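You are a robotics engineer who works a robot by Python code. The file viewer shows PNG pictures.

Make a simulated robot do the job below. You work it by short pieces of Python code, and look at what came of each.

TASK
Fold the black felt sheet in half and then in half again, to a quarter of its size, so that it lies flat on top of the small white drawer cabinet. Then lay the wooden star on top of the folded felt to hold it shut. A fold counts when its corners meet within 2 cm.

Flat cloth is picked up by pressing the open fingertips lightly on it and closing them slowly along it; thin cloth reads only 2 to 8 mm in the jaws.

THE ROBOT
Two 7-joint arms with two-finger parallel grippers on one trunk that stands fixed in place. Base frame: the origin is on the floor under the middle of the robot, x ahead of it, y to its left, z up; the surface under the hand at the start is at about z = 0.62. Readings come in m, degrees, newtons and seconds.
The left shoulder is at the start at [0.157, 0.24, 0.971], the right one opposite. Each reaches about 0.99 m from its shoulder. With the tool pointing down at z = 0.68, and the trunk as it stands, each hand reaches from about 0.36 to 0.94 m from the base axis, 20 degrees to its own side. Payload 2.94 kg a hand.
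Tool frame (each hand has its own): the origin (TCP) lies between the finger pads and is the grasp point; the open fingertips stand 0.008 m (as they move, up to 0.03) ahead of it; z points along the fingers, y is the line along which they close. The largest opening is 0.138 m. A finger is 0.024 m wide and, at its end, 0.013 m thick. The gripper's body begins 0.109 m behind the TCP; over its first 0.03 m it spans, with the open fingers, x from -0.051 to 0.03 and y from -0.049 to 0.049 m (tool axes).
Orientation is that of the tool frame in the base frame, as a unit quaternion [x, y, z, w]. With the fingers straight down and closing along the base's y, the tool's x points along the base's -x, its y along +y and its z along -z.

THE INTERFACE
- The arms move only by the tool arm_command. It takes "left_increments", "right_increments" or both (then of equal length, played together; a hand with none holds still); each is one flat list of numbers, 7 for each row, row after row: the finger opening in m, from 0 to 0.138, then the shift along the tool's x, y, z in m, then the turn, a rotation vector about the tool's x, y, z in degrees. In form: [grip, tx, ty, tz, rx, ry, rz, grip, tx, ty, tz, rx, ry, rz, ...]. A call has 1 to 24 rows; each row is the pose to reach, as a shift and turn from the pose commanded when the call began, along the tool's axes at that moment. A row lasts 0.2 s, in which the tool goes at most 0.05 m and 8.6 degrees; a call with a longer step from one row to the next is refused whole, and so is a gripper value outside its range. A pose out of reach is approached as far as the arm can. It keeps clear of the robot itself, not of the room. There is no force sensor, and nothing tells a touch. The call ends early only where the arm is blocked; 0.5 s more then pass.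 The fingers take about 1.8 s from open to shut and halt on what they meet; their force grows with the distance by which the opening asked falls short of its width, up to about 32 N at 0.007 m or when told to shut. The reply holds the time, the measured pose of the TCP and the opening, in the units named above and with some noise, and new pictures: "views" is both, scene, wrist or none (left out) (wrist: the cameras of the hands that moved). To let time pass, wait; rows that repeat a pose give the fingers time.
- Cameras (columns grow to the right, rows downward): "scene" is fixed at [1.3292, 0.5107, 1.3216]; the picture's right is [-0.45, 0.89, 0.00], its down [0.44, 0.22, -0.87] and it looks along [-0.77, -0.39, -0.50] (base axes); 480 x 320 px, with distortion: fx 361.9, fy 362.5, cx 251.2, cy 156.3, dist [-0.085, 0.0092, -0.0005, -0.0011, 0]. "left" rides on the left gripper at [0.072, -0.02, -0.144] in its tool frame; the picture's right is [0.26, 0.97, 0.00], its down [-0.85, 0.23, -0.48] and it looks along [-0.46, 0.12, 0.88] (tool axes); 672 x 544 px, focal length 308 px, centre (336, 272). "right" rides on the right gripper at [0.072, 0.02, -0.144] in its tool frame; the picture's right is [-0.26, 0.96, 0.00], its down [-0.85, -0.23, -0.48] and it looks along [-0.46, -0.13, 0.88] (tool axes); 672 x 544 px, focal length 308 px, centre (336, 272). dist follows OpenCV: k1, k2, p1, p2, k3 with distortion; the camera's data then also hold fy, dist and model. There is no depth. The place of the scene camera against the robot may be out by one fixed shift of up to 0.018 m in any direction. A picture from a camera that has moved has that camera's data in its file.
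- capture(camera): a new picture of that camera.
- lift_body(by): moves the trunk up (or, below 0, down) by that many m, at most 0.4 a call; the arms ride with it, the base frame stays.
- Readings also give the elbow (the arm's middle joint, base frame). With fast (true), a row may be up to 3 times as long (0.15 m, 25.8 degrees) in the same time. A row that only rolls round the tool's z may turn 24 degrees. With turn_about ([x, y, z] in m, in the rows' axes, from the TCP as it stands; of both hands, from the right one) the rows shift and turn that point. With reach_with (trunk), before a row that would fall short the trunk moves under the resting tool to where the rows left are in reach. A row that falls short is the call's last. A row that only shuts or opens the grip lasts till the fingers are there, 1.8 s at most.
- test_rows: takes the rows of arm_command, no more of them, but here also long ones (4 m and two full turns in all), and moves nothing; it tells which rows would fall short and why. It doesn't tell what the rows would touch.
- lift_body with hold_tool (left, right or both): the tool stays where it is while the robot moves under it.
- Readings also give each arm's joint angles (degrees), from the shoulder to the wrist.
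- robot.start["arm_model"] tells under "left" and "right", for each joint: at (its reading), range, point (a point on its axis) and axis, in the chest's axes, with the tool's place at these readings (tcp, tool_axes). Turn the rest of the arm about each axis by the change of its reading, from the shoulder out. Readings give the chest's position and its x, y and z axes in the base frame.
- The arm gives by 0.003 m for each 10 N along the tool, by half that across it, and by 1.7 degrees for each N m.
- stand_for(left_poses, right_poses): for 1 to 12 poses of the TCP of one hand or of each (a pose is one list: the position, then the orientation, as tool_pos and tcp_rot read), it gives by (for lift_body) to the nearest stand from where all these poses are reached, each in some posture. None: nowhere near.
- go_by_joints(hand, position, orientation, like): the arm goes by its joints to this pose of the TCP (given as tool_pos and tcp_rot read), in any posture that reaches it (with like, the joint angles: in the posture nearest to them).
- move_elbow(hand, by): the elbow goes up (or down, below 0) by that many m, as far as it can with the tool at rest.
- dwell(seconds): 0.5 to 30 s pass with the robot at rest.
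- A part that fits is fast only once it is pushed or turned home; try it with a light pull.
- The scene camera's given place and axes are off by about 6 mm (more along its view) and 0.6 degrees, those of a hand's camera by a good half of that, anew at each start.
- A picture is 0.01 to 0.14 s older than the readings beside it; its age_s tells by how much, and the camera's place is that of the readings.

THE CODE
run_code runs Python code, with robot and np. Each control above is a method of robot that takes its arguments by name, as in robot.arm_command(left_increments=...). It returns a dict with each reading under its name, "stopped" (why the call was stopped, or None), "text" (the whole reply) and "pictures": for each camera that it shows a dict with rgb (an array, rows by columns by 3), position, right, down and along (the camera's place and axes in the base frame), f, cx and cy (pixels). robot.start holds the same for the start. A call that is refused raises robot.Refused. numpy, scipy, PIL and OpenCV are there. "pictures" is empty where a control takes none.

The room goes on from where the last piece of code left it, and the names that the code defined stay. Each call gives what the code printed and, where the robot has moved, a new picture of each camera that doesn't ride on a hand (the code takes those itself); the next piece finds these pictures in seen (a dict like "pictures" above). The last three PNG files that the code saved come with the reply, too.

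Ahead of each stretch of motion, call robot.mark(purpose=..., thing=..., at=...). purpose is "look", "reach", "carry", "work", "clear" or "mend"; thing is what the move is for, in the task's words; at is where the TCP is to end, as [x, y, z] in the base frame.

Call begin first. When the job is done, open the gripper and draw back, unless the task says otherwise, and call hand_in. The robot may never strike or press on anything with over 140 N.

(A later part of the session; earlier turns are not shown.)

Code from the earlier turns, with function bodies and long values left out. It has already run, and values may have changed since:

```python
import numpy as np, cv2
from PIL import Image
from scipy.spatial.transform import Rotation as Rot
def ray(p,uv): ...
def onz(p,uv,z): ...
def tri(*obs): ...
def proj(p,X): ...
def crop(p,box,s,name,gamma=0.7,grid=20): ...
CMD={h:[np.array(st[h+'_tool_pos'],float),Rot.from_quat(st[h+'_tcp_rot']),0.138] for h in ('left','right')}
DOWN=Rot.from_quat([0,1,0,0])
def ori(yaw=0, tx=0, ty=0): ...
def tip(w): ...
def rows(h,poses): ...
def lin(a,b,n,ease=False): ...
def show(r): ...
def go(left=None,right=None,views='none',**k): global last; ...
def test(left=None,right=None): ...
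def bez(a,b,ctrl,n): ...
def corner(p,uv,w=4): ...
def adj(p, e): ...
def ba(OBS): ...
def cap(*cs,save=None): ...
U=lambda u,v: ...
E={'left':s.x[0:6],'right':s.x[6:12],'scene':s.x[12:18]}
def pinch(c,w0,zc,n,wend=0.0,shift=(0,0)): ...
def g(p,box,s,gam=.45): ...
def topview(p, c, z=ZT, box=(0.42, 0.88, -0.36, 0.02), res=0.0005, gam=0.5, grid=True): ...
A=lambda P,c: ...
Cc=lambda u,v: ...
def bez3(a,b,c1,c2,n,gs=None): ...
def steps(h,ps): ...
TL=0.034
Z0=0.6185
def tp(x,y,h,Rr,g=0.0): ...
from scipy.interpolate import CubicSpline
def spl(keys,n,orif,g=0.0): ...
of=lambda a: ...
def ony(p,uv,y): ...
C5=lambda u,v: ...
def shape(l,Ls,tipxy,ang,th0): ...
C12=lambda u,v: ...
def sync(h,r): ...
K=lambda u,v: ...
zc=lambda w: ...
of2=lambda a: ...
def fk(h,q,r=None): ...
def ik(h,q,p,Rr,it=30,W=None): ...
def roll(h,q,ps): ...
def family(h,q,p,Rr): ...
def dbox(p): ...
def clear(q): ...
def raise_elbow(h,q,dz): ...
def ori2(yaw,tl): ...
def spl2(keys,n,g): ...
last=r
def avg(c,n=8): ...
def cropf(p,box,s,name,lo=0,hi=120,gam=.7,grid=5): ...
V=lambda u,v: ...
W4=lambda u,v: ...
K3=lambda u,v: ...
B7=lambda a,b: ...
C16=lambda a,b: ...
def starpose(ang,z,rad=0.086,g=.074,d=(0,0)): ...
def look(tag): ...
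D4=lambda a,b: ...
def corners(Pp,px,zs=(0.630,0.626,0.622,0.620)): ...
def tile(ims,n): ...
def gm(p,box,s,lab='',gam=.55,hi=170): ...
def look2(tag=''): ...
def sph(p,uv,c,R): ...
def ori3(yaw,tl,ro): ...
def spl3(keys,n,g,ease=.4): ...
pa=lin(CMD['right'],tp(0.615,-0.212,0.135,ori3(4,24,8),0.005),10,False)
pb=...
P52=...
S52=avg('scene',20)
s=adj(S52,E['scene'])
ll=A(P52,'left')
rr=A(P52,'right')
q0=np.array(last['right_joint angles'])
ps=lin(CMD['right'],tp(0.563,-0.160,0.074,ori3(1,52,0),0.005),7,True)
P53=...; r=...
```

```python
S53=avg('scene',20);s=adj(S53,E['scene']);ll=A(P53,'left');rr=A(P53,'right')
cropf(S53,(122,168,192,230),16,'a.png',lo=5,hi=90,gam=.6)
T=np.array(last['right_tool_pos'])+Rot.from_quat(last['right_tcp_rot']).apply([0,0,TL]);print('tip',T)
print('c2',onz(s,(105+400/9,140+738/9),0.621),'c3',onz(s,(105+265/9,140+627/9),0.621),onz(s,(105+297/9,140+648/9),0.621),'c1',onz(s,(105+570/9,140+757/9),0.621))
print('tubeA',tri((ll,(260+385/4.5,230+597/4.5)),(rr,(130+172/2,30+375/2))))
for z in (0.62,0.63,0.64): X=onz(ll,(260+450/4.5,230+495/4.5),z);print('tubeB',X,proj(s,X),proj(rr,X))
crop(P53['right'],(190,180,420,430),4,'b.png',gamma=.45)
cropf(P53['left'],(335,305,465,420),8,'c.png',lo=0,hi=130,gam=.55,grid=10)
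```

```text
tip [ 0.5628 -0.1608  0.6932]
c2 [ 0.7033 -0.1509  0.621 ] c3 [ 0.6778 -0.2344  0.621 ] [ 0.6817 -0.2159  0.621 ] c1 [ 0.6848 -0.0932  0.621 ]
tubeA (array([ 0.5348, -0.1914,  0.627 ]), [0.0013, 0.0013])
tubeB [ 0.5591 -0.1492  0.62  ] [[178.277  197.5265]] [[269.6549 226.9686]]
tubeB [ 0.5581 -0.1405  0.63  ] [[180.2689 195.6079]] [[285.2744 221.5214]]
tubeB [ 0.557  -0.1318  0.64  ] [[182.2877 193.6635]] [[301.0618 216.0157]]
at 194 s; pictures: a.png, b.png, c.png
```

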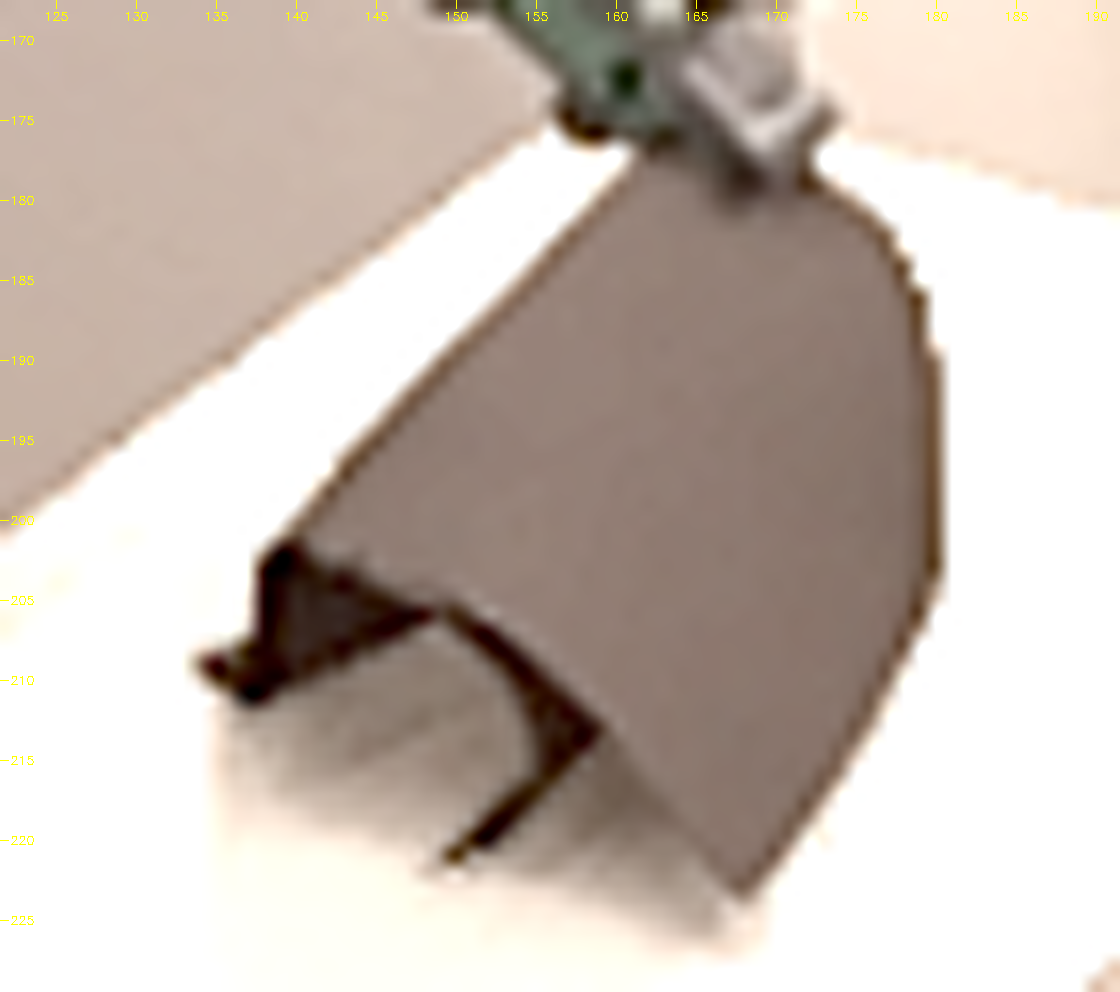

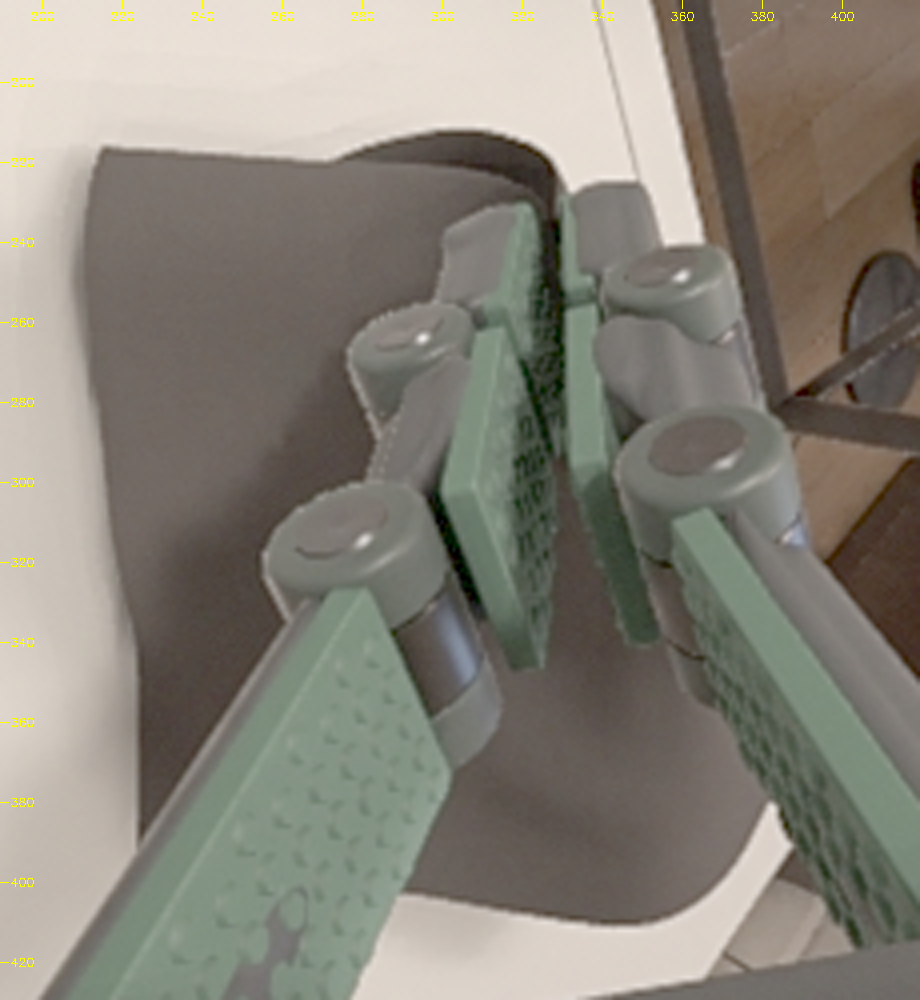

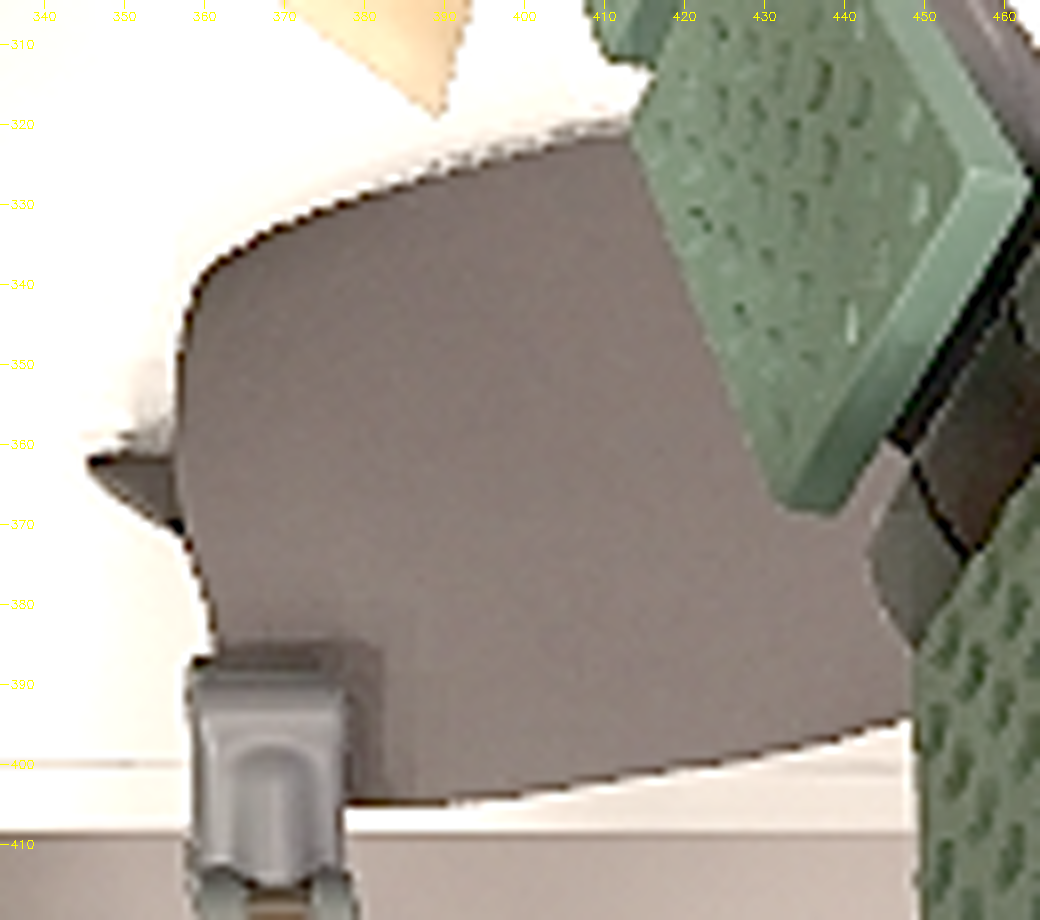

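```python
q0=np.array(last['right_joint angles'])
k1=[0.563,-0.160,0.074,52,1,0]
pa=spl3([k1,[0.578,-0.185,0.115,48,-6,-12],[0.60,-0.228,0.112,44,-15,-25]],8,0.005)
pb=spl3([[0.60,-0.228,0.112,44,-15,-25],[0.60,-0.226,0.086,44,-15,-26],[0.592,-0.19,0.076,46,-15,-26],[0.58,-0.152,0.056,48,-13,-24]],10,0.005)
pc=spl3([[0.58,-0.152,0.056,48,-13,-24],[0.56,-0.162,0.03,35,-8,-16],[0.53,-0.17,0.012,0,-2,0]],10,0.005)
ps=pa+pb+pc
print(steps('right',ps))
for dz in (0,0.05):
  q1=raise_elbow('right',q0,dz) if dz else q0
  print(q1.round(0))
  for (q,e),p in list(zip(roll('right',q1,ps),ps))[1::2]: w=fk('right',q)[2][5];print(q,e,round(clear(q),3),w.round(3))
```

```text
(np.float64(0.014665488196914031), np.float64(8.041993867364601))
[ 61.  89. -50. 122. 133. -47.  27.]
[ 62.  92. -48. 124. 132. -47.  27.] [ 0.282 -0.596  0.988] 0.042 [ 0.561 -0.394  0.899]
[ 64.  95. -47. 125. 131. -47.  26.] [ 0.269 -0.598  1.007] 0.059 [ 0.557 -0.4    0.93 ]
[ 63.  98. -47. 126. 128. -46.  23.] [ 0.257 -0.6    1.019] 0.07 [ 0.549 -0.413  0.937]
[ 62.  99. -47. 126. 125. -44.  21.] [ 0.249 -0.602  1.025] 0.074 [ 0.547 -0.421  0.937]
[ 61.  98. -48. 125. 124. -43.  20.] [ 0.253 -0.602  1.017] 0.067 [ 0.55  -0.425  0.922]
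[ 60.  97. -50. 127. 120. -40.  21.] [ 0.258 -0.602  1.008] 0.06 [ 0.543 -0.415  0.902]
[ 61.  95. -51. 130. 116. -37.  26.] [ 0.266 -0.6    0.998] 0.051 [ 0.537 -0.39   0.898]
[ 60.  93. -52. 132. 112. -35.  30.] [ 0.275 -0.598  0.986] 0.039 [ 0.531 -0.373  0.882]
[ 60.  91. -54. 132. 109. -33.  32.] [ 0.282 -0.597  0.976] 0.03 [ 0.531 -0.365  0.867]
[ 61.  90. -55. 132. 107. -36.  35.] [ 0.286 -0.595  0.975] 0.028 [ 0.534 -0.358  0.867]
[ 64.  89. -57. 133. 102. -42.  43.] [ 0.295 -0.591  0.974] 0.032 [ 0.536 -0.343  0.877]
[ 70.  85. -60. 135.  92. -54.  59.] [ 0.323 -0.579  0.968] 0.042 [ 0.54  -0.301  0.9  ]
[ 78.  77. -64. 137.  86. -72.  77.] [ 0.373 -0.548  0.958] 0.055 [ 0.537 -0.232  0.921]
[ 84.  68. -69. 137.  83. -86.  89.] [ 0.418 -0.51   0.95 ] 0.066 [ 0.53  -0.167  0.921]
[ 85.  92. -78. 121. 144. -42.  17.]
[ 88.  94. -78. 123. 141. -42.  19.] [ 0.294 -0.585  1.035] 0.091 [ 0.563 -0.391  0.898]
[ 90.  97. -77. 125. 137. -42.  20.] [ 0.277 -0.588  1.047] 0.097 [ 0.557 -0.396  0.928]
[ 90. 100. -77. 126. 133. -41.  18.] [ 0.263 -0.592  1.053] 0.1 [ 0.549 -0.412  0.939]
[ 90. 101. -78. 126. 130. -40.  17.] [ 0.255 -0.593  1.056] 0.1 [ 0.547 -0.421  0.938]
[ 88. 100. -79. 125. 129. -39.  15.] [ 0.261 -0.593  1.05 ] 0.097 [ 0.549 -0.426  0.918]
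[ 87.  99. -80. 127. 126. -35.  16.] [ 0.268 -0.592  1.044] 0.095 [ 0.543 -0.414  0.904]
[ 87.  97. -81. 130. 122. -31.  21.] [ 0.278 -0.59   1.039] 0.092 [ 0.537 -0.389  0.894]
[ 87.  95. -82. 132. 119. -28.  24.] [ 0.289 -0.587  1.032] 0.088 [ 0.532 -0.369  0.885]
[ 86.  93. -83. 132. 117. -26.  25.] [ 0.298 -0.585  1.026] 0.082 [ 0.532 -0.36   0.869]
[ 87.  93. -85. 132. 114. -28.  30.] [ 0.302 -0.583  1.026] 0.083 [ 0.533 -0.361  0.867]
[ 90.  92. -87. 133. 106. -33.  39.] [ 0.311 -0.579  1.028] 0.089 [ 0.537 -0.347  0.881]
[ 95.  88. -90. 136.  95. -43.  58.] [ 0.336 -0.565  1.032] 0.093 [ 0.536 -0.301  0.899]
[101.  80. -92. 137.  88. -59.  78.] [ 0.382 -0.533  1.034] 0.1 [ 0.538 -0.235  0.919]
[105.  71. -94. 137.  86. -71.  91.] [ 0.426 -0.493  1.037] 0.112 [ 0.532 -0.172  0.92 ]
at 194 s; pictures: none, as the robot has not moved
```

```python
robot.mark(purpose='mend',thing='black felt sheet (lift the tucked half free)',at=pa[-1][0].round(3).tolist())
r=go(right=pa)
print('clear',clear(np.array(r['right_joint angles'])))
P54=look2()
```

```text
t 196.0 stopped None
left [0.5223 0.1106 0.8587] err [-2.7  0.6 -1.3] rot err [ 0.2 -0.  -0.4] grip 0.0813 J [118.5, 67.4, -70.8, 131.0, 114.9, -89.3, -14.6] elb [0.4312, 0.4556, 1.1101]
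right [ 0.5931 -0.2508  0.7565] err [-0.7871  0.0136  1.5424] rot err [ 0.2 -0.1  0.1] grip 0.0039 J [61.3, 99.2, -45.7, 125.6, 125.6, -44.5, 21.1] elb [0.2471, -0.603, 1.0239]
clear 0.07450409939779784
at 196 s; pictures: scene, a.png, b.png, c.png
```

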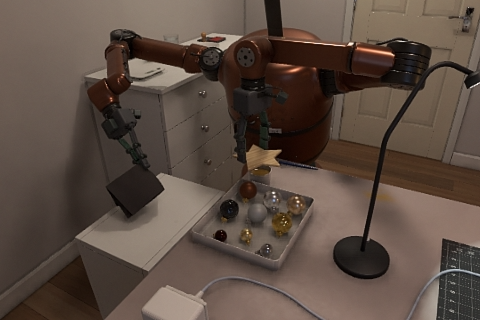

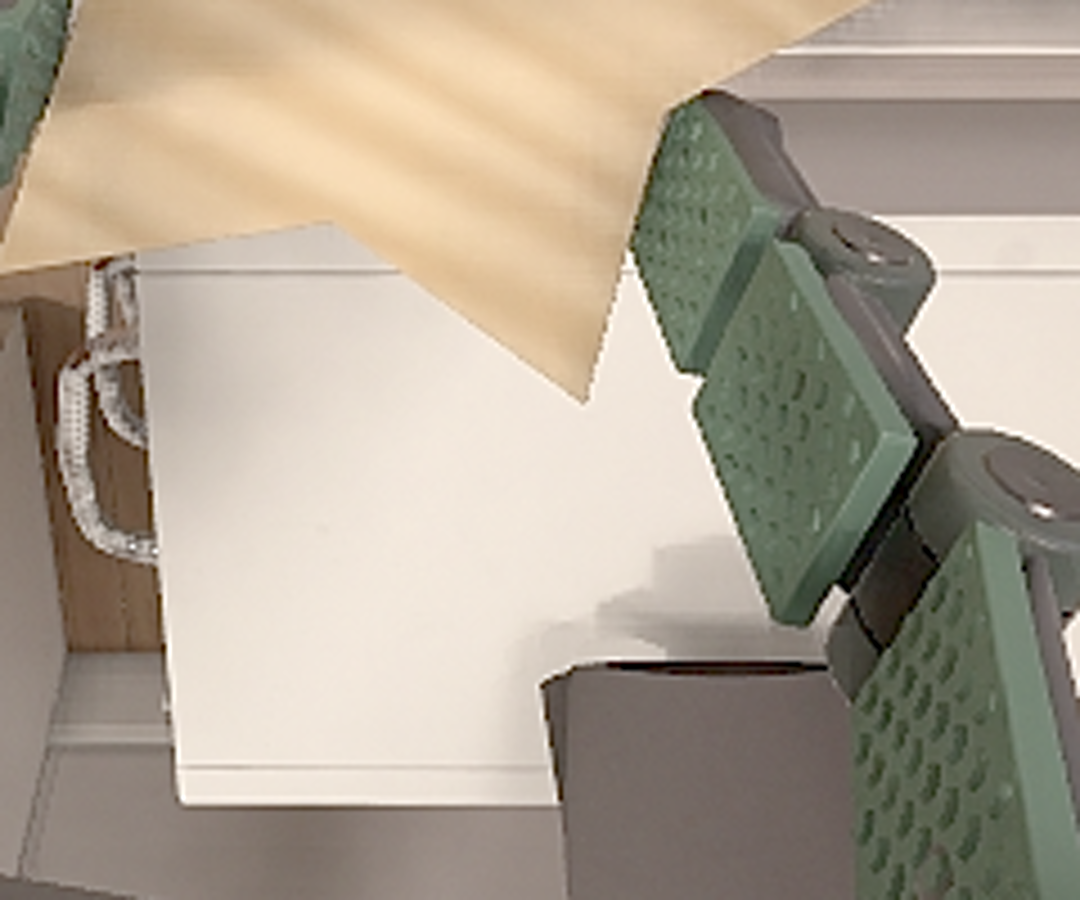

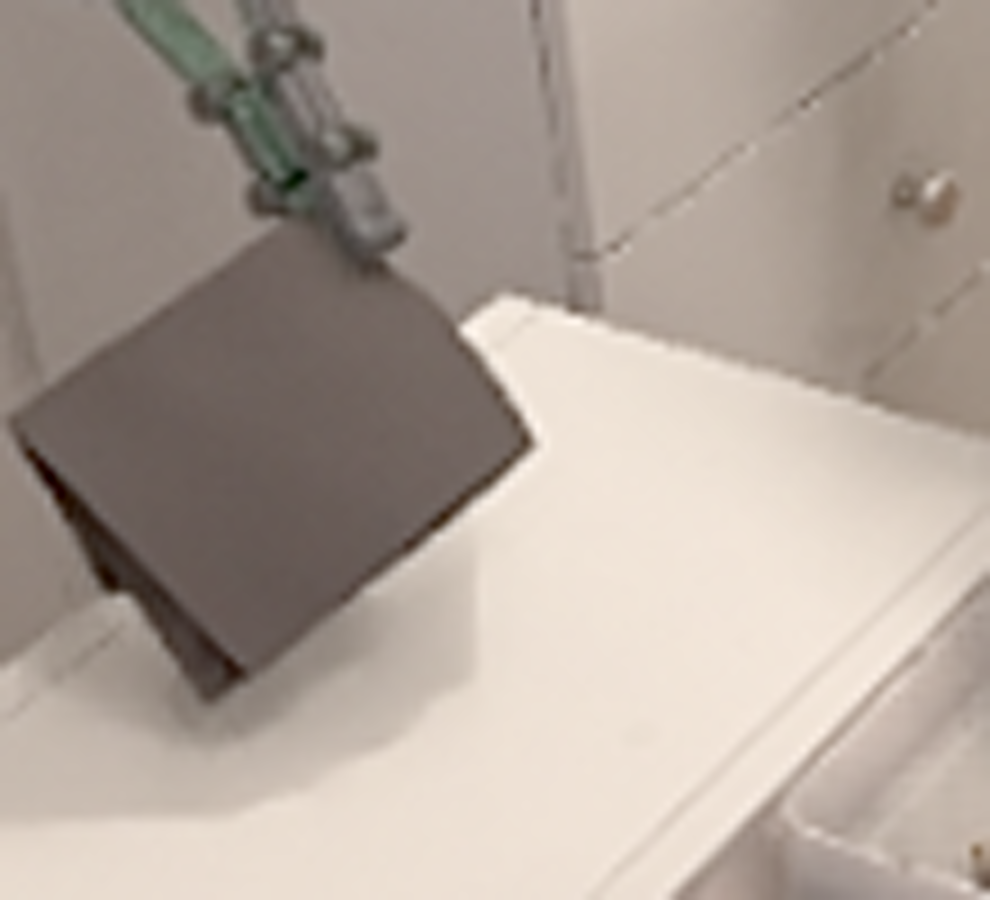

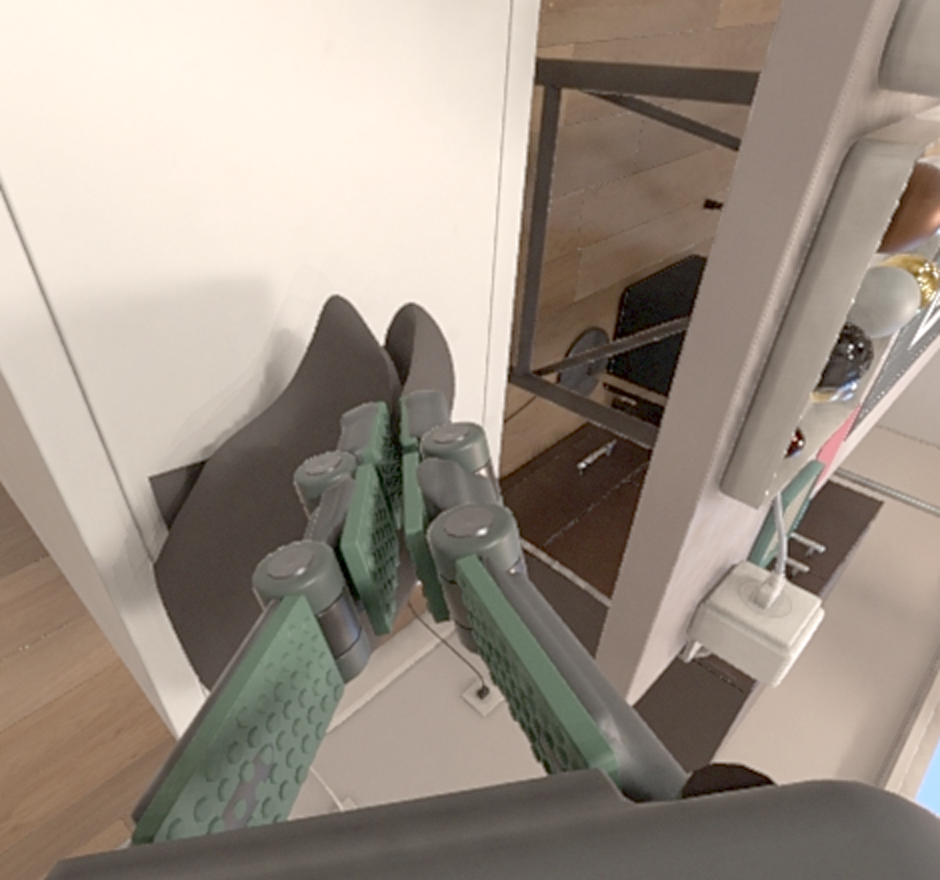

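```python
S54=avg('scene',16);s=adj(S54,E['scene']);ll=A(P54,'left');rr=A(P54,'right')
T=np.array(last['right_tool_pos'])+Rot.from_quat(last['right_tcp_rot']).apply([0,0,TL]);print('tip',T)
SL=lambda u,v:(260+(u+.5)/4.5-.5,230+(v+.5)/4.5-.5);SS=lambda u,v:(105+(u+.5)/9-.5,140+(v+.5)/9-.5);SR=lambda u,v:(130+(u+.5)/2-.5,30+(v+.5)/2-.5)
print('tubeA',tri((ll,SL(540,685)),(rr,SR(335,295))))
print('tubeB',tri((ll,SL(578,668)),(rr,SR(412,303)),(s,SS(535,440))))
print('c3?',tri((s,SS(110,592)),(rr,SR(150,477))),tri((s,SS(208,705)),(rr,SR(150,477))))
print('c4?',tri((s,SS(110,592)),(rr,SR(155,565))))
for n,uv,R_ in [('c1',SS(245,680),.17),('c2',SS(208,705),.17),('c3',SS(110,592),.17),('apex',SS(12,422),.138)]:
    print(n,[x.round(3) for x in sph(s,uv,T,R_)])
cropf(S54,(100,158,170,222),16,'a.png',lo=5,hi=90,gam=.6)
crop(P54['right'],(180,160,380,420),4,'b.png',gamma=.45)
```

```text
tip [ 0.5992 -0.2279  0.7321]
tubeA (array([ 0.5875, -0.1986,  0.6607]), [0.0015, 0.0015])
tubeB (array([ 0.5962, -0.1716,  0.6749]), [0.0032, 0.0027, 0.002])
c3? (array([ 0.6746, -0.2883,  0.6157]), [0.0193, 0.0193]) (array([ 0.6842, -0.2666,  0.5801]), [0.0003, 0.0003])
c4? (array([ 0.6945, -0.291 ,  0.6296]), [0.0012, 0.0012])
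c1 [array([ 0.747, -0.17 ,  0.672]), array([ 0.667, -0.264,  0.581])]
c2 [array([ 0.744, -0.194,  0.651]), array([ 0.697, -0.251,  0.595])]
c3 [array([ 0.766, -0.202,  0.708]), array([ 0.676, -0.316,  0.609])]
apex [array([ 0.726, -0.282,  0.725]), array([ 0.7  , -0.316,  0.699])]
at 196 s; pictures: a.png, b.png
```

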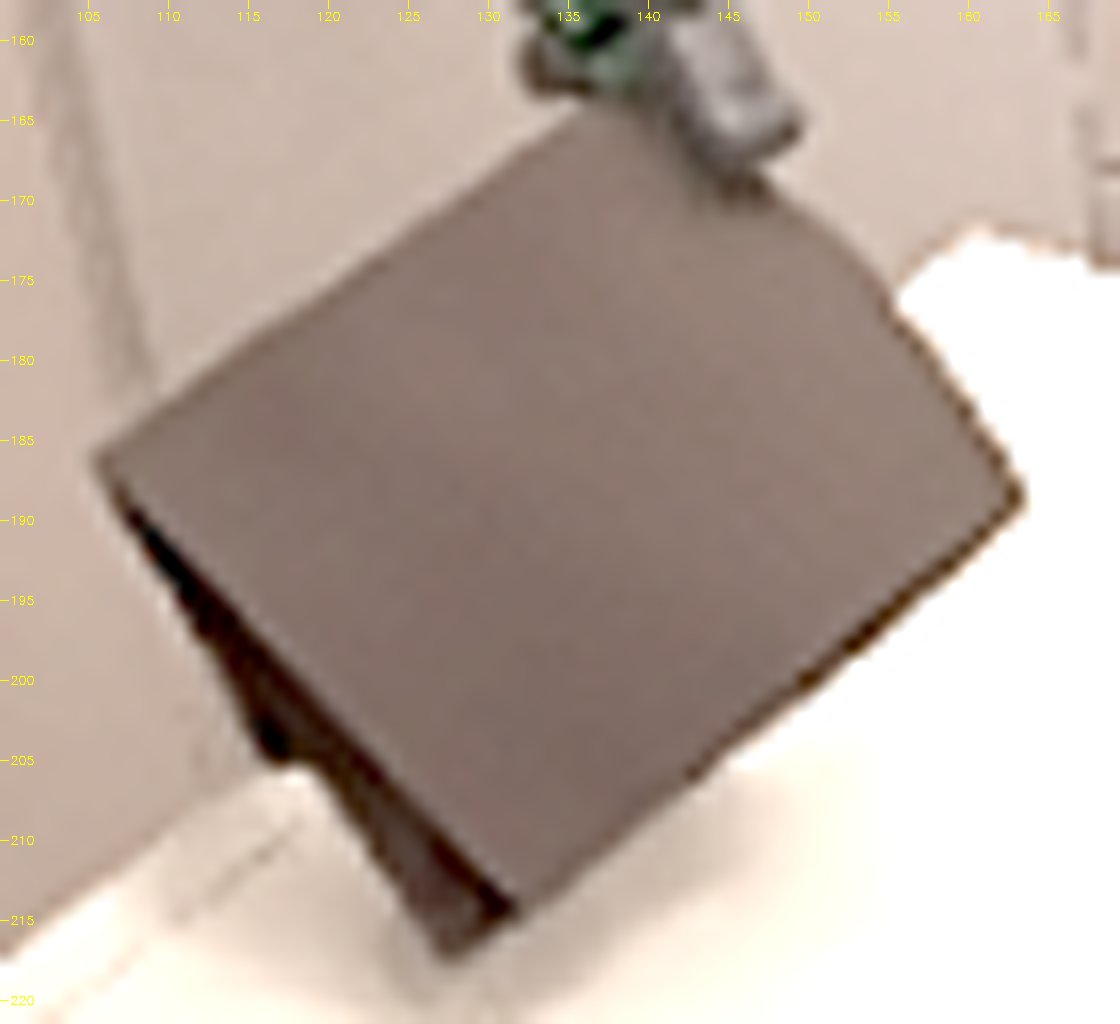

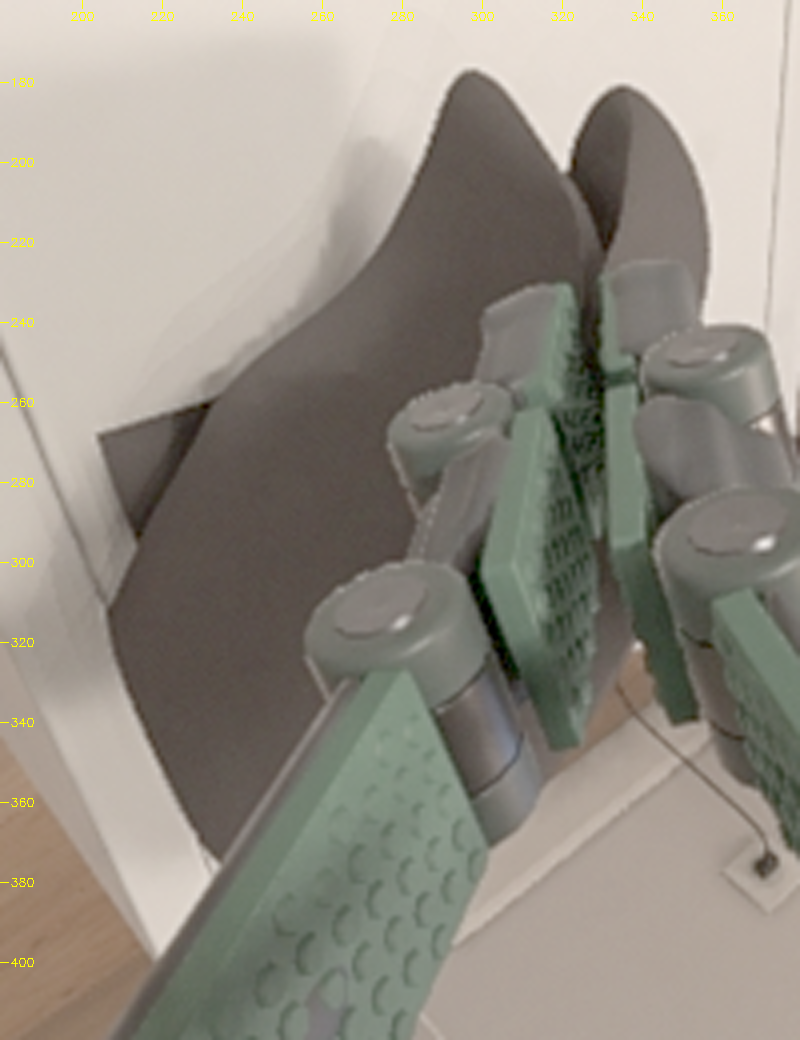

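```python
def spl4(keys,n,g,ease=.4,par=None):
    K=np.array(keys,float);d=np.r_[0,np.cumsum(np.linalg.norm(np.diff(K[:,:3],axis=0),axis=1))] if par is None else np.array(par,float)
    cs=CubicSpline(d/d[-1],K,bc_type='natural');o=[]
    for i in range(1,n+1):
        t=i/n;t=(1-ease)*t+ease*(0.5-0.5*np.cos(np.pi*t));k=cs(t);o.append(tp(k[0],k[1],k[2],ori(k[5],k[3],-k[4]),g))
    return o
def key(h='right'):
    p,R_,g_=CMD[h];t=p+R_.apply([0,0,TL]);ya,tx,ty=(R_*DOWN.inv()).as_euler('zxy',degrees=True);return [t[0],t[1],t[2]-Z0,tx,-ty,ya]
print(np.round(key(),3))
q0=np.array(last['right_joint angles'])
ps=spl4([key(),[0.622,-0.228,0.094,28,25,2],[0.625,-0.217,0.074,26,25,2],[0.62,-0.185,0.068,35,23,2],[0.61,-0.148,0.056,48,20,2]],14,0.005,ease=.2)
print(steps('right',ps))
for (q,e),p in list(zip(roll('right',q0,ps),ps))[1::2]: w=fk('right',q)[2][5];print(q,e,round(clear(q),3),w.round(3),(p[0]+p[1].apply([0,0,TL])-[0,0,Z0]).round(3))
r=test(right=ps)
```

```text
[ 0.6   -0.228  0.112 42.143 14.033  4.57 ]
(np.float64(0.009927221523253904), np.float64(5.381456472001821))
[ 63. 100. -49. 134. 102. -40.  40.] [ 0.248 -0.602  1.026] 0.079 [ 0.525 -0.388  0.953] [ 0.614 -0.229  0.103]
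[ 62.  97. -52. 138.  80. -41.  57.] [ 0.257 -0.601  1.012] 0.062 [ 0.512 -0.357  0.942] [ 0.624 -0.227  0.09 ]
[ 61.  94. -53. 138.  75. -43.  60.] [ 0.271 -0.599  0.995] 0.045 [ 0.514 -0.345  0.927] [ 0.625 -0.216  0.073]
[ 61.  93. -53. 136.  80. -40.  56.] [ 0.276 -0.598  0.987] 0.041 [ 0.524 -0.35   0.918] [ 0.622 -0.198  0.069]
[ 60.  92. -53. 134.  88. -35.  48.] [ 0.279 -0.598  0.981] 0.035 [ 0.531 -0.358  0.899] [ 0.618 -0.178  0.067]
[ 59.  90. -53. 132.  97. -32.  39.] [ 0.283 -0.596  0.971] 0.024 [ 0.537 -0.361  0.876] [ 0.614 -0.162  0.062]
[ 57.  88. -51. 129. 106. -31.  31.] [ 0.288 -0.595  0.958] 0.013 [ 0.545 -0.367  0.857] [ 0.61  -0.148  0.056]
every row is in reach
at 196 s; pictures: scene
```

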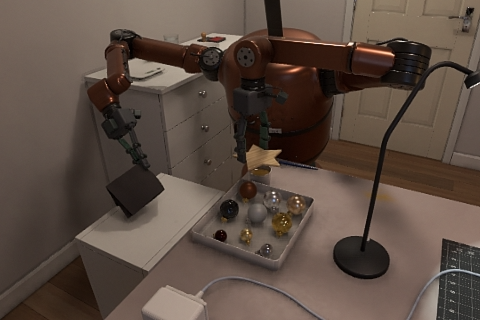

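```python
robot.mark(purpose='mend',thing='black felt sheet (spread the half-folded sheet again)',at=ps[-1][0].round(3).tolist())
r=robot.move_elbow(hand='right',by=0.03);show(r);last=r
q0=np.array(r['right_joint angles'])
cl=[clear(q) for q,e in roll('right',q0,ps)];print(np.round(cl,3))
t=test(right=ps)
if min(cl)>0.04 and 'every row is in reach' in t['text']:
    r=go(right=ps)
    print('clear',clear(np.array(r['right_joint angles'])))
    P55=look2()
```

```text
t 197.8 stopped None
left [0.5219 0.1088 0.8604] err [-3.1 -1.2  0.4] rot err [ 0.3 -0.  -0.4] grip 0.0813 J [118.9, 67.5, -70.6, 130.9, 115.2, -89.5, -14.5] elb [0.4299, 0.4578, 1.1067]
right [ 0.594  -0.251   0.7555] err [ 0.1129 -0.1864  0.5424] rot err [ 0.1 -0.1  0. ] grip 0.0039 J [89.2, 101.6, -76.3, 126.0, 130.1, -40.7, 17.0] elb [0.254, -0.5963, 1.0534]
[0.099 0.099 0.097 0.095 0.094 0.089 0.085 0.085 0.085 0.083 0.08  0.079
 0.077 0.071]
every row is in reach
t 201.1 stopped None
left [0.5228 0.1094 0.8589] err [-2.2 -0.6 -1.1] rot err [ 0.2 -0.  -0.4] grip 0.0813 J [118.8, 67.5, -70.6, 131.0, 115.2, -89.5, -14.5] elb [0.4299, 0.4578, 1.1067]
right [ 0.602  -0.1738  0.6979] err [-0.2189 -0.5331  2.0216] rot err [0.1 0.  0.1] grip 0.0039 J [79.6, 91.8, -76.3, 129.7, 115.6, -23.4, 24.1] elb [0.3018, -0.5864, 1.0049]
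clear 0.06648899080316215
at 201 s; pictures: scene, a.png, b.png, c.png
```

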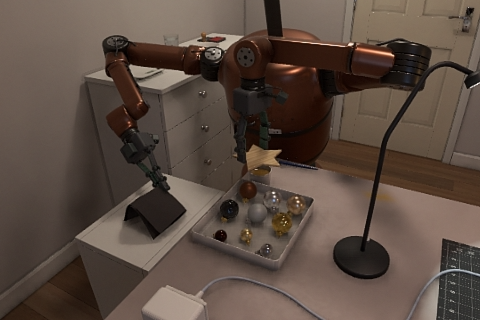

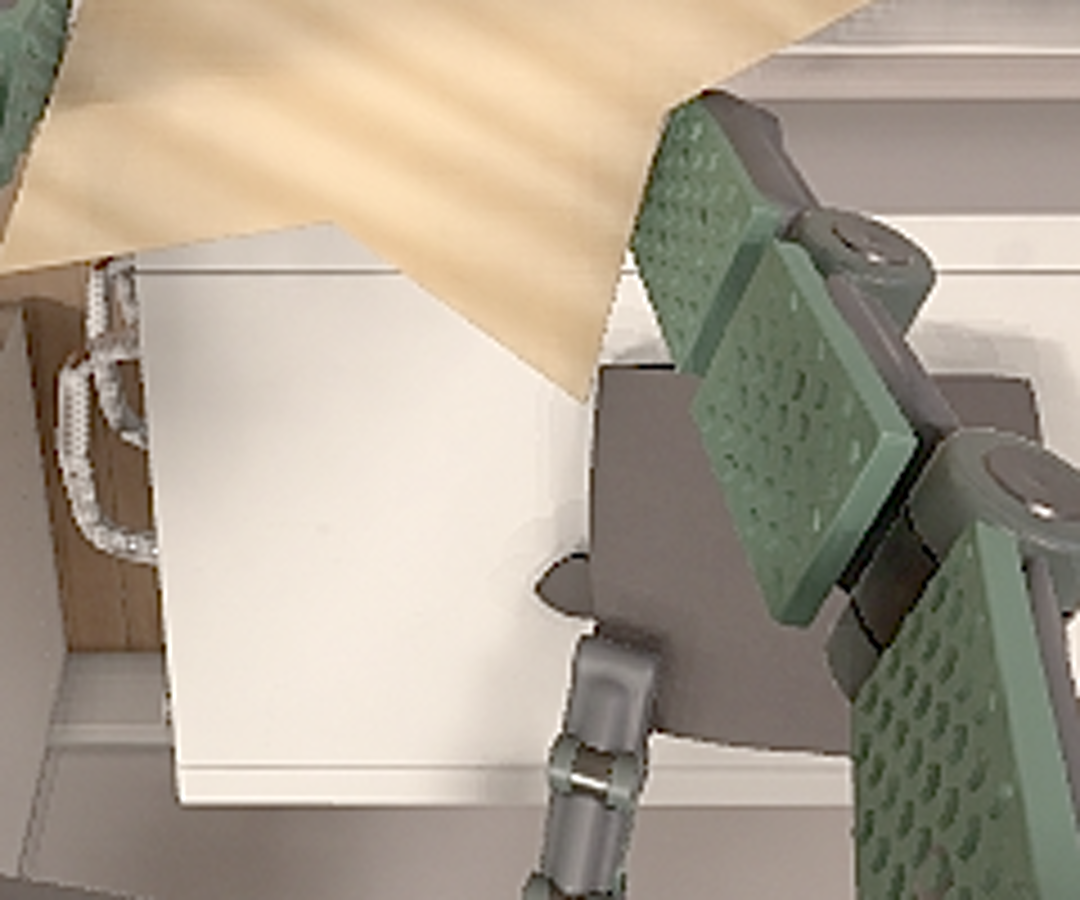

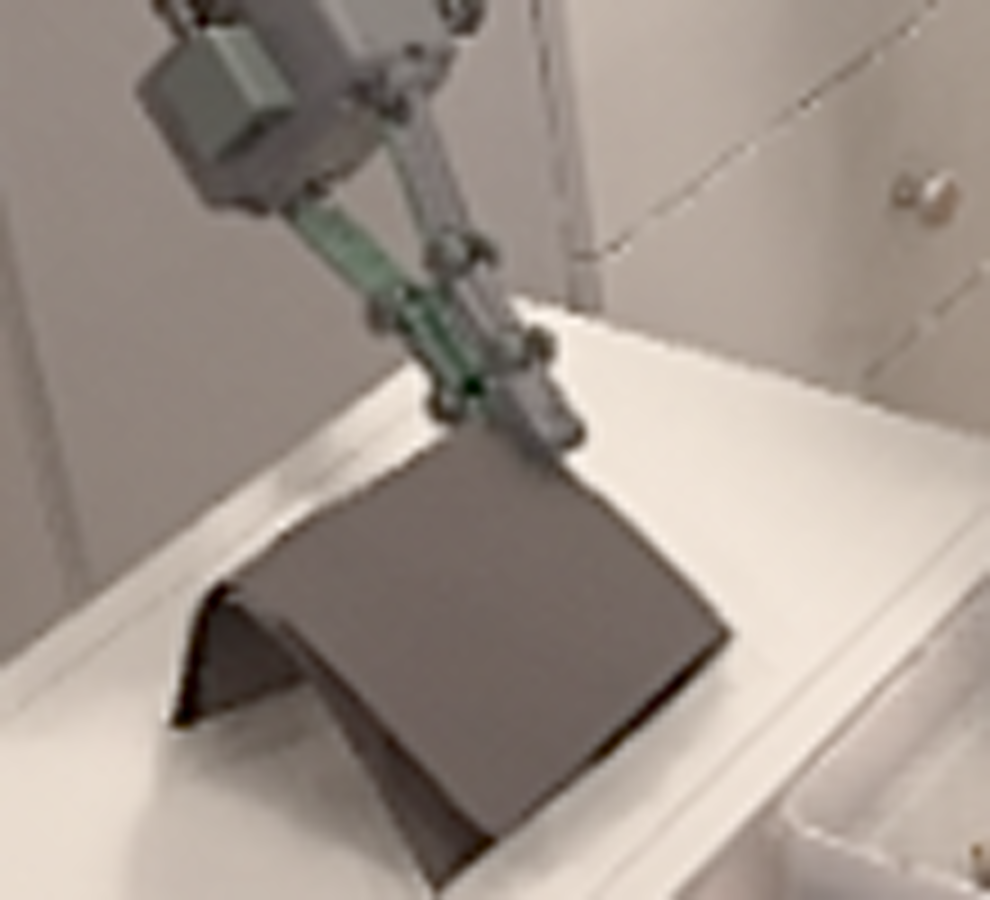

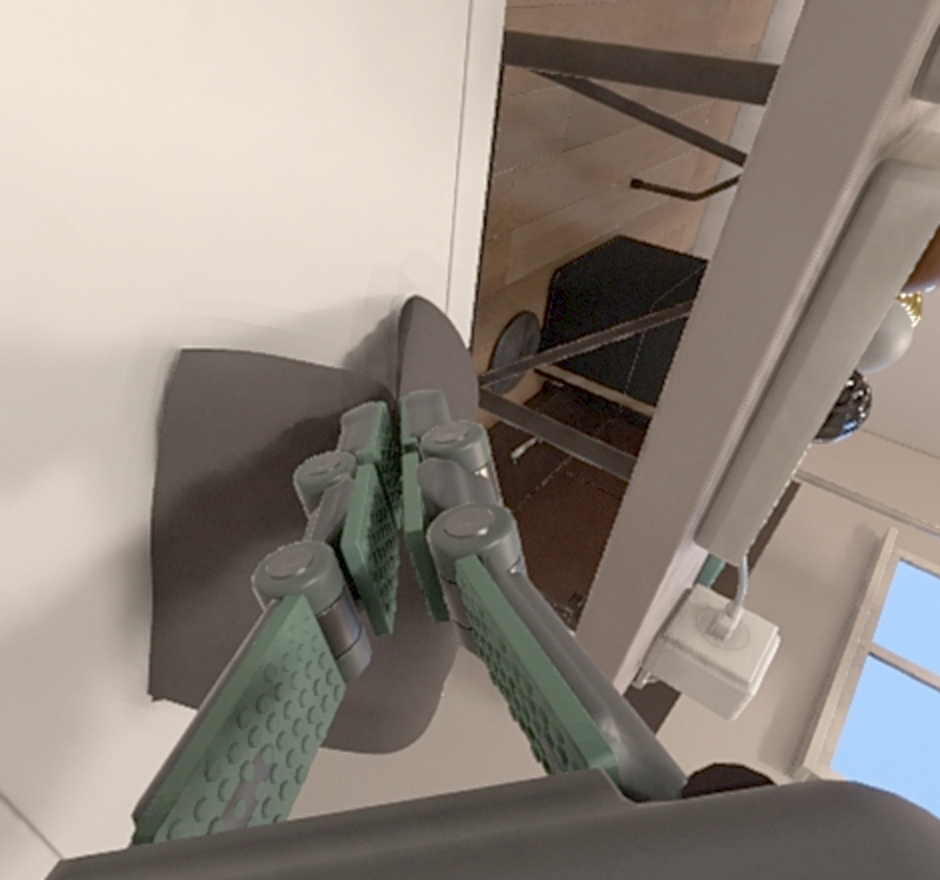

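```python
s=A(P55,'scene');ll=A(P55,'left');rr=A(P55,'right')
T=np.array(last['right_tool_pos'])+Rot.from_quat(last['right_tcp_rot']).apply([0,0,TL]);print('tip',T)
print('tubeA',tri((ll,SL(535,590)),(rr,SR(182,350))))
print('tubeB',tri((ll,SL(600,368)),(rr,SR(415,295)),(s,SS(732,635))))
print('c34',tri((s,SS(178,727)),(rr,SR(152,697))))
print('c1',tri((s,SS(495,840)),(ll,SL(1030,378))),'c2',onz(s,SS(438,890),0.62))
print('apex',tri((s,SS(222,583)),(rr,SR(395,752))))
```

```text
tip [ 0.6097 -0.1485  0.6766]
tubeA (array([ 0.5891, -0.189 ,  0.6243]), [0.0021, 0.0021])
tubeB (array([ 0.6054, -0.0856,  0.6248]), [0.0031, 0.0019, 0.0026])
c34 (array([ 0.7292, -0.2319,  0.6164]), [0.0013, 0.0013])
c1 (array([ 0.7423, -0.0801,  0.6392]), [0.0029, 0.0029]) c2 [ 0.7549 -0.0936  0.62  ]
apex (array([ 0.7402, -0.1805,  0.7026]), [0.0005, 0.0005])
at 201 s; pictures: none, as the robot has not moved
```

```python
q0=np.array(last['right_joint angles'])
ps=spl4([key(),[0.59,-0.147,0.045,32,10,0],[0.56,-0.154,0.028,14,2,-1],[0.53,-0.163,0.012,0,0,-2]],13,0.005,ease=.3)
print(steps('right',ps))
cl=[(clear(q),q[3]) for q,e in roll('right',q0,ps)];print(np.round(cl,3).T)
t=test(right=ps)
if min(c[0] for c in cl)>0.04 and 'every row is in reach' in t['text']:
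    robot.mark(purpose='mend',thing='black felt sheet (lay the half-folded sheet flat)',at=ps[-1][0].round(3).tolist())
    r=go(right=ps)
    P56=look2()
```

```text
(np.float64(0.007251795239253324), np.float64(5.823621301693428))
[[  0.074   0.082   0.084   0.087   0.088   0.09    0.092   0.093   0.096
    0.098   0.101   0.105   0.105]
 [132.    133.    134.    134.    135.    135.    135.    135.    136.
  136.    137.    137.    137.   ]]
every row is in reach
t 204.6 stopped None
left [0.5228 0.1096 0.8588] err [-2.2 -0.4 -1.2] rot err [ 0.2 -0.  -0.4] grip 0.0813 J [118.0, 67.2, -71.1, 130.9, 114.4, -89.0, -14.7] elb [0.4291, 0.4552, 1.1103]
right [ 0.5286 -0.1628  0.6649] err [-1.4  0.2  0.4] rot err [ 0.2 -0.2  0.1] grip 0.0039 J [101.5, 69.8, -90.0, 136.9, 85.1, -72.9, 91.2] elb [0.4266, -0.493, 1.0268]
at 205 s; pictures: scene, a.png, b.png, c.png
```

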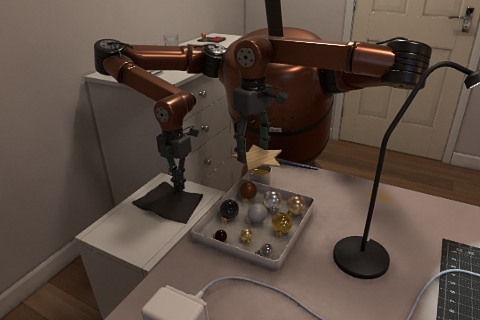

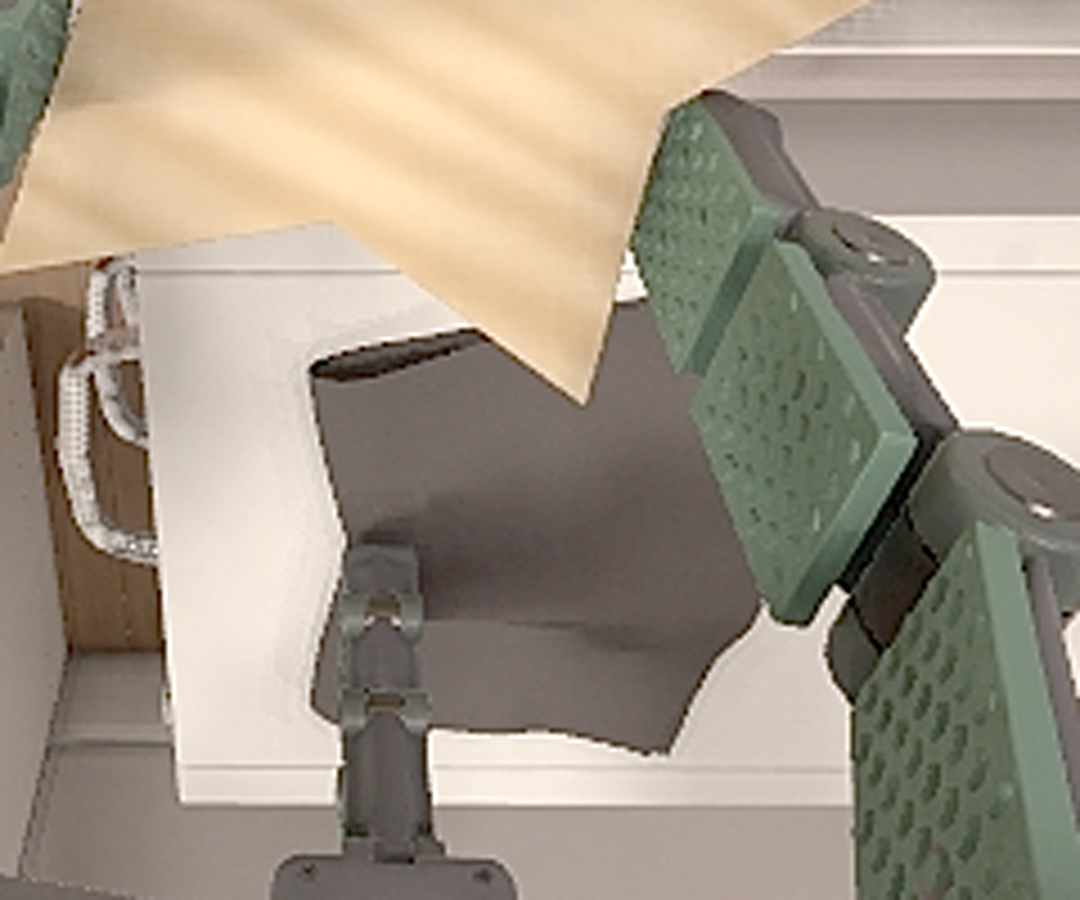

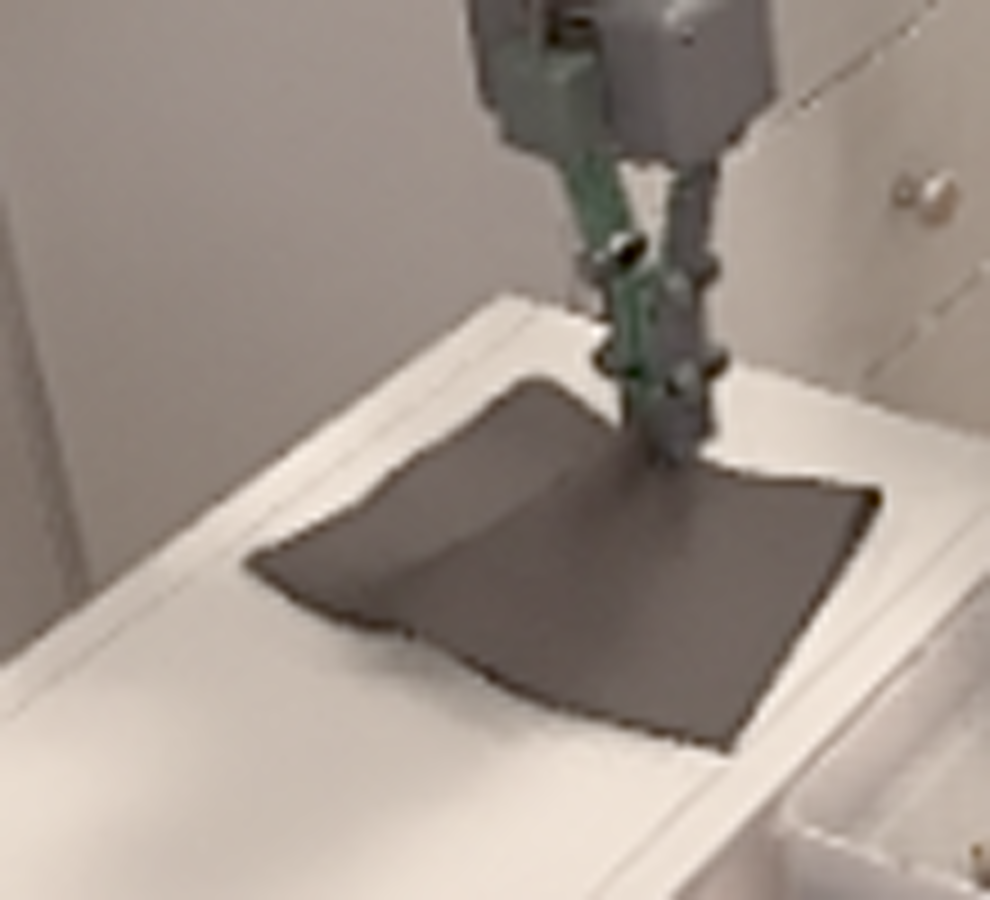

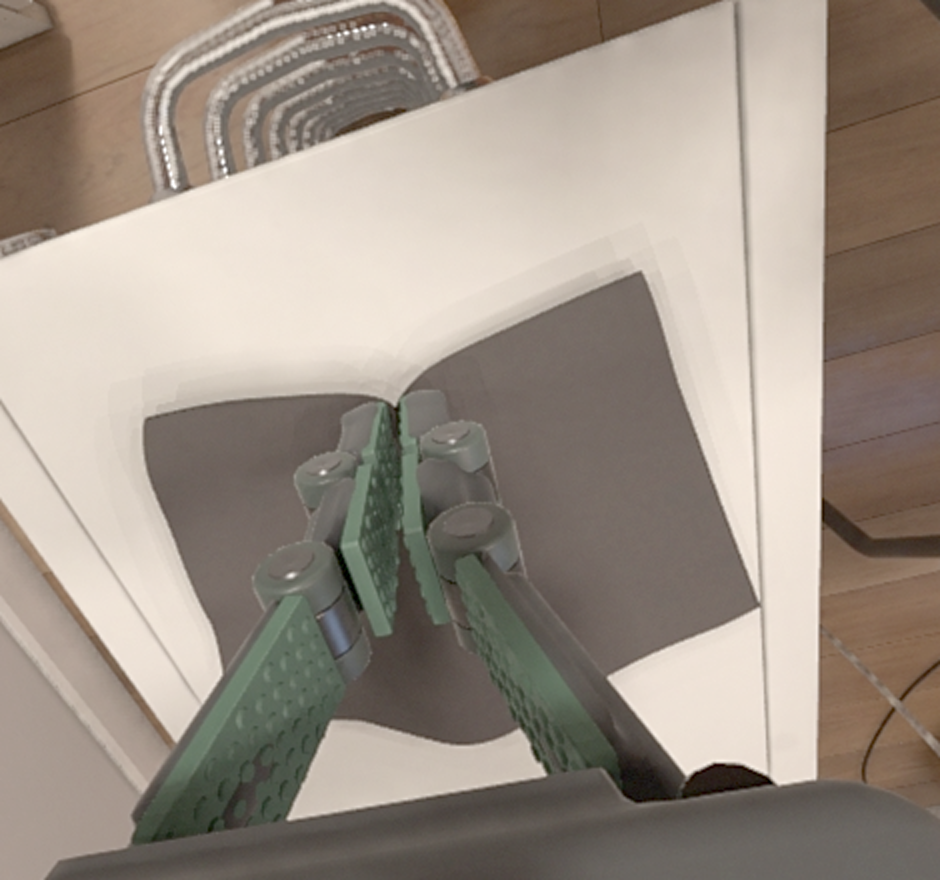

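```python
R56=avg('right',4);L56=avg('left',4)
bx=(0.47,0.72,-0.31,-0.02)
Image.fromarray(np.hstack([topview(R56,'right',0.624,box=bx,res=0.0004),topview(L56,'left',0.624,box=bx,res=0.0004)])).save('a.png')
cropf(L56,(318,290,400,335),13,'b.png',lo=0,hi=150,gam=.55,grid=10)
cropf(R56,(420,140,530,380),5,'c.png',lo=0,hi=180,gam=.55,grid=20)
```

```text
at 205 s; pictures: a.png, b.png, c.png
```

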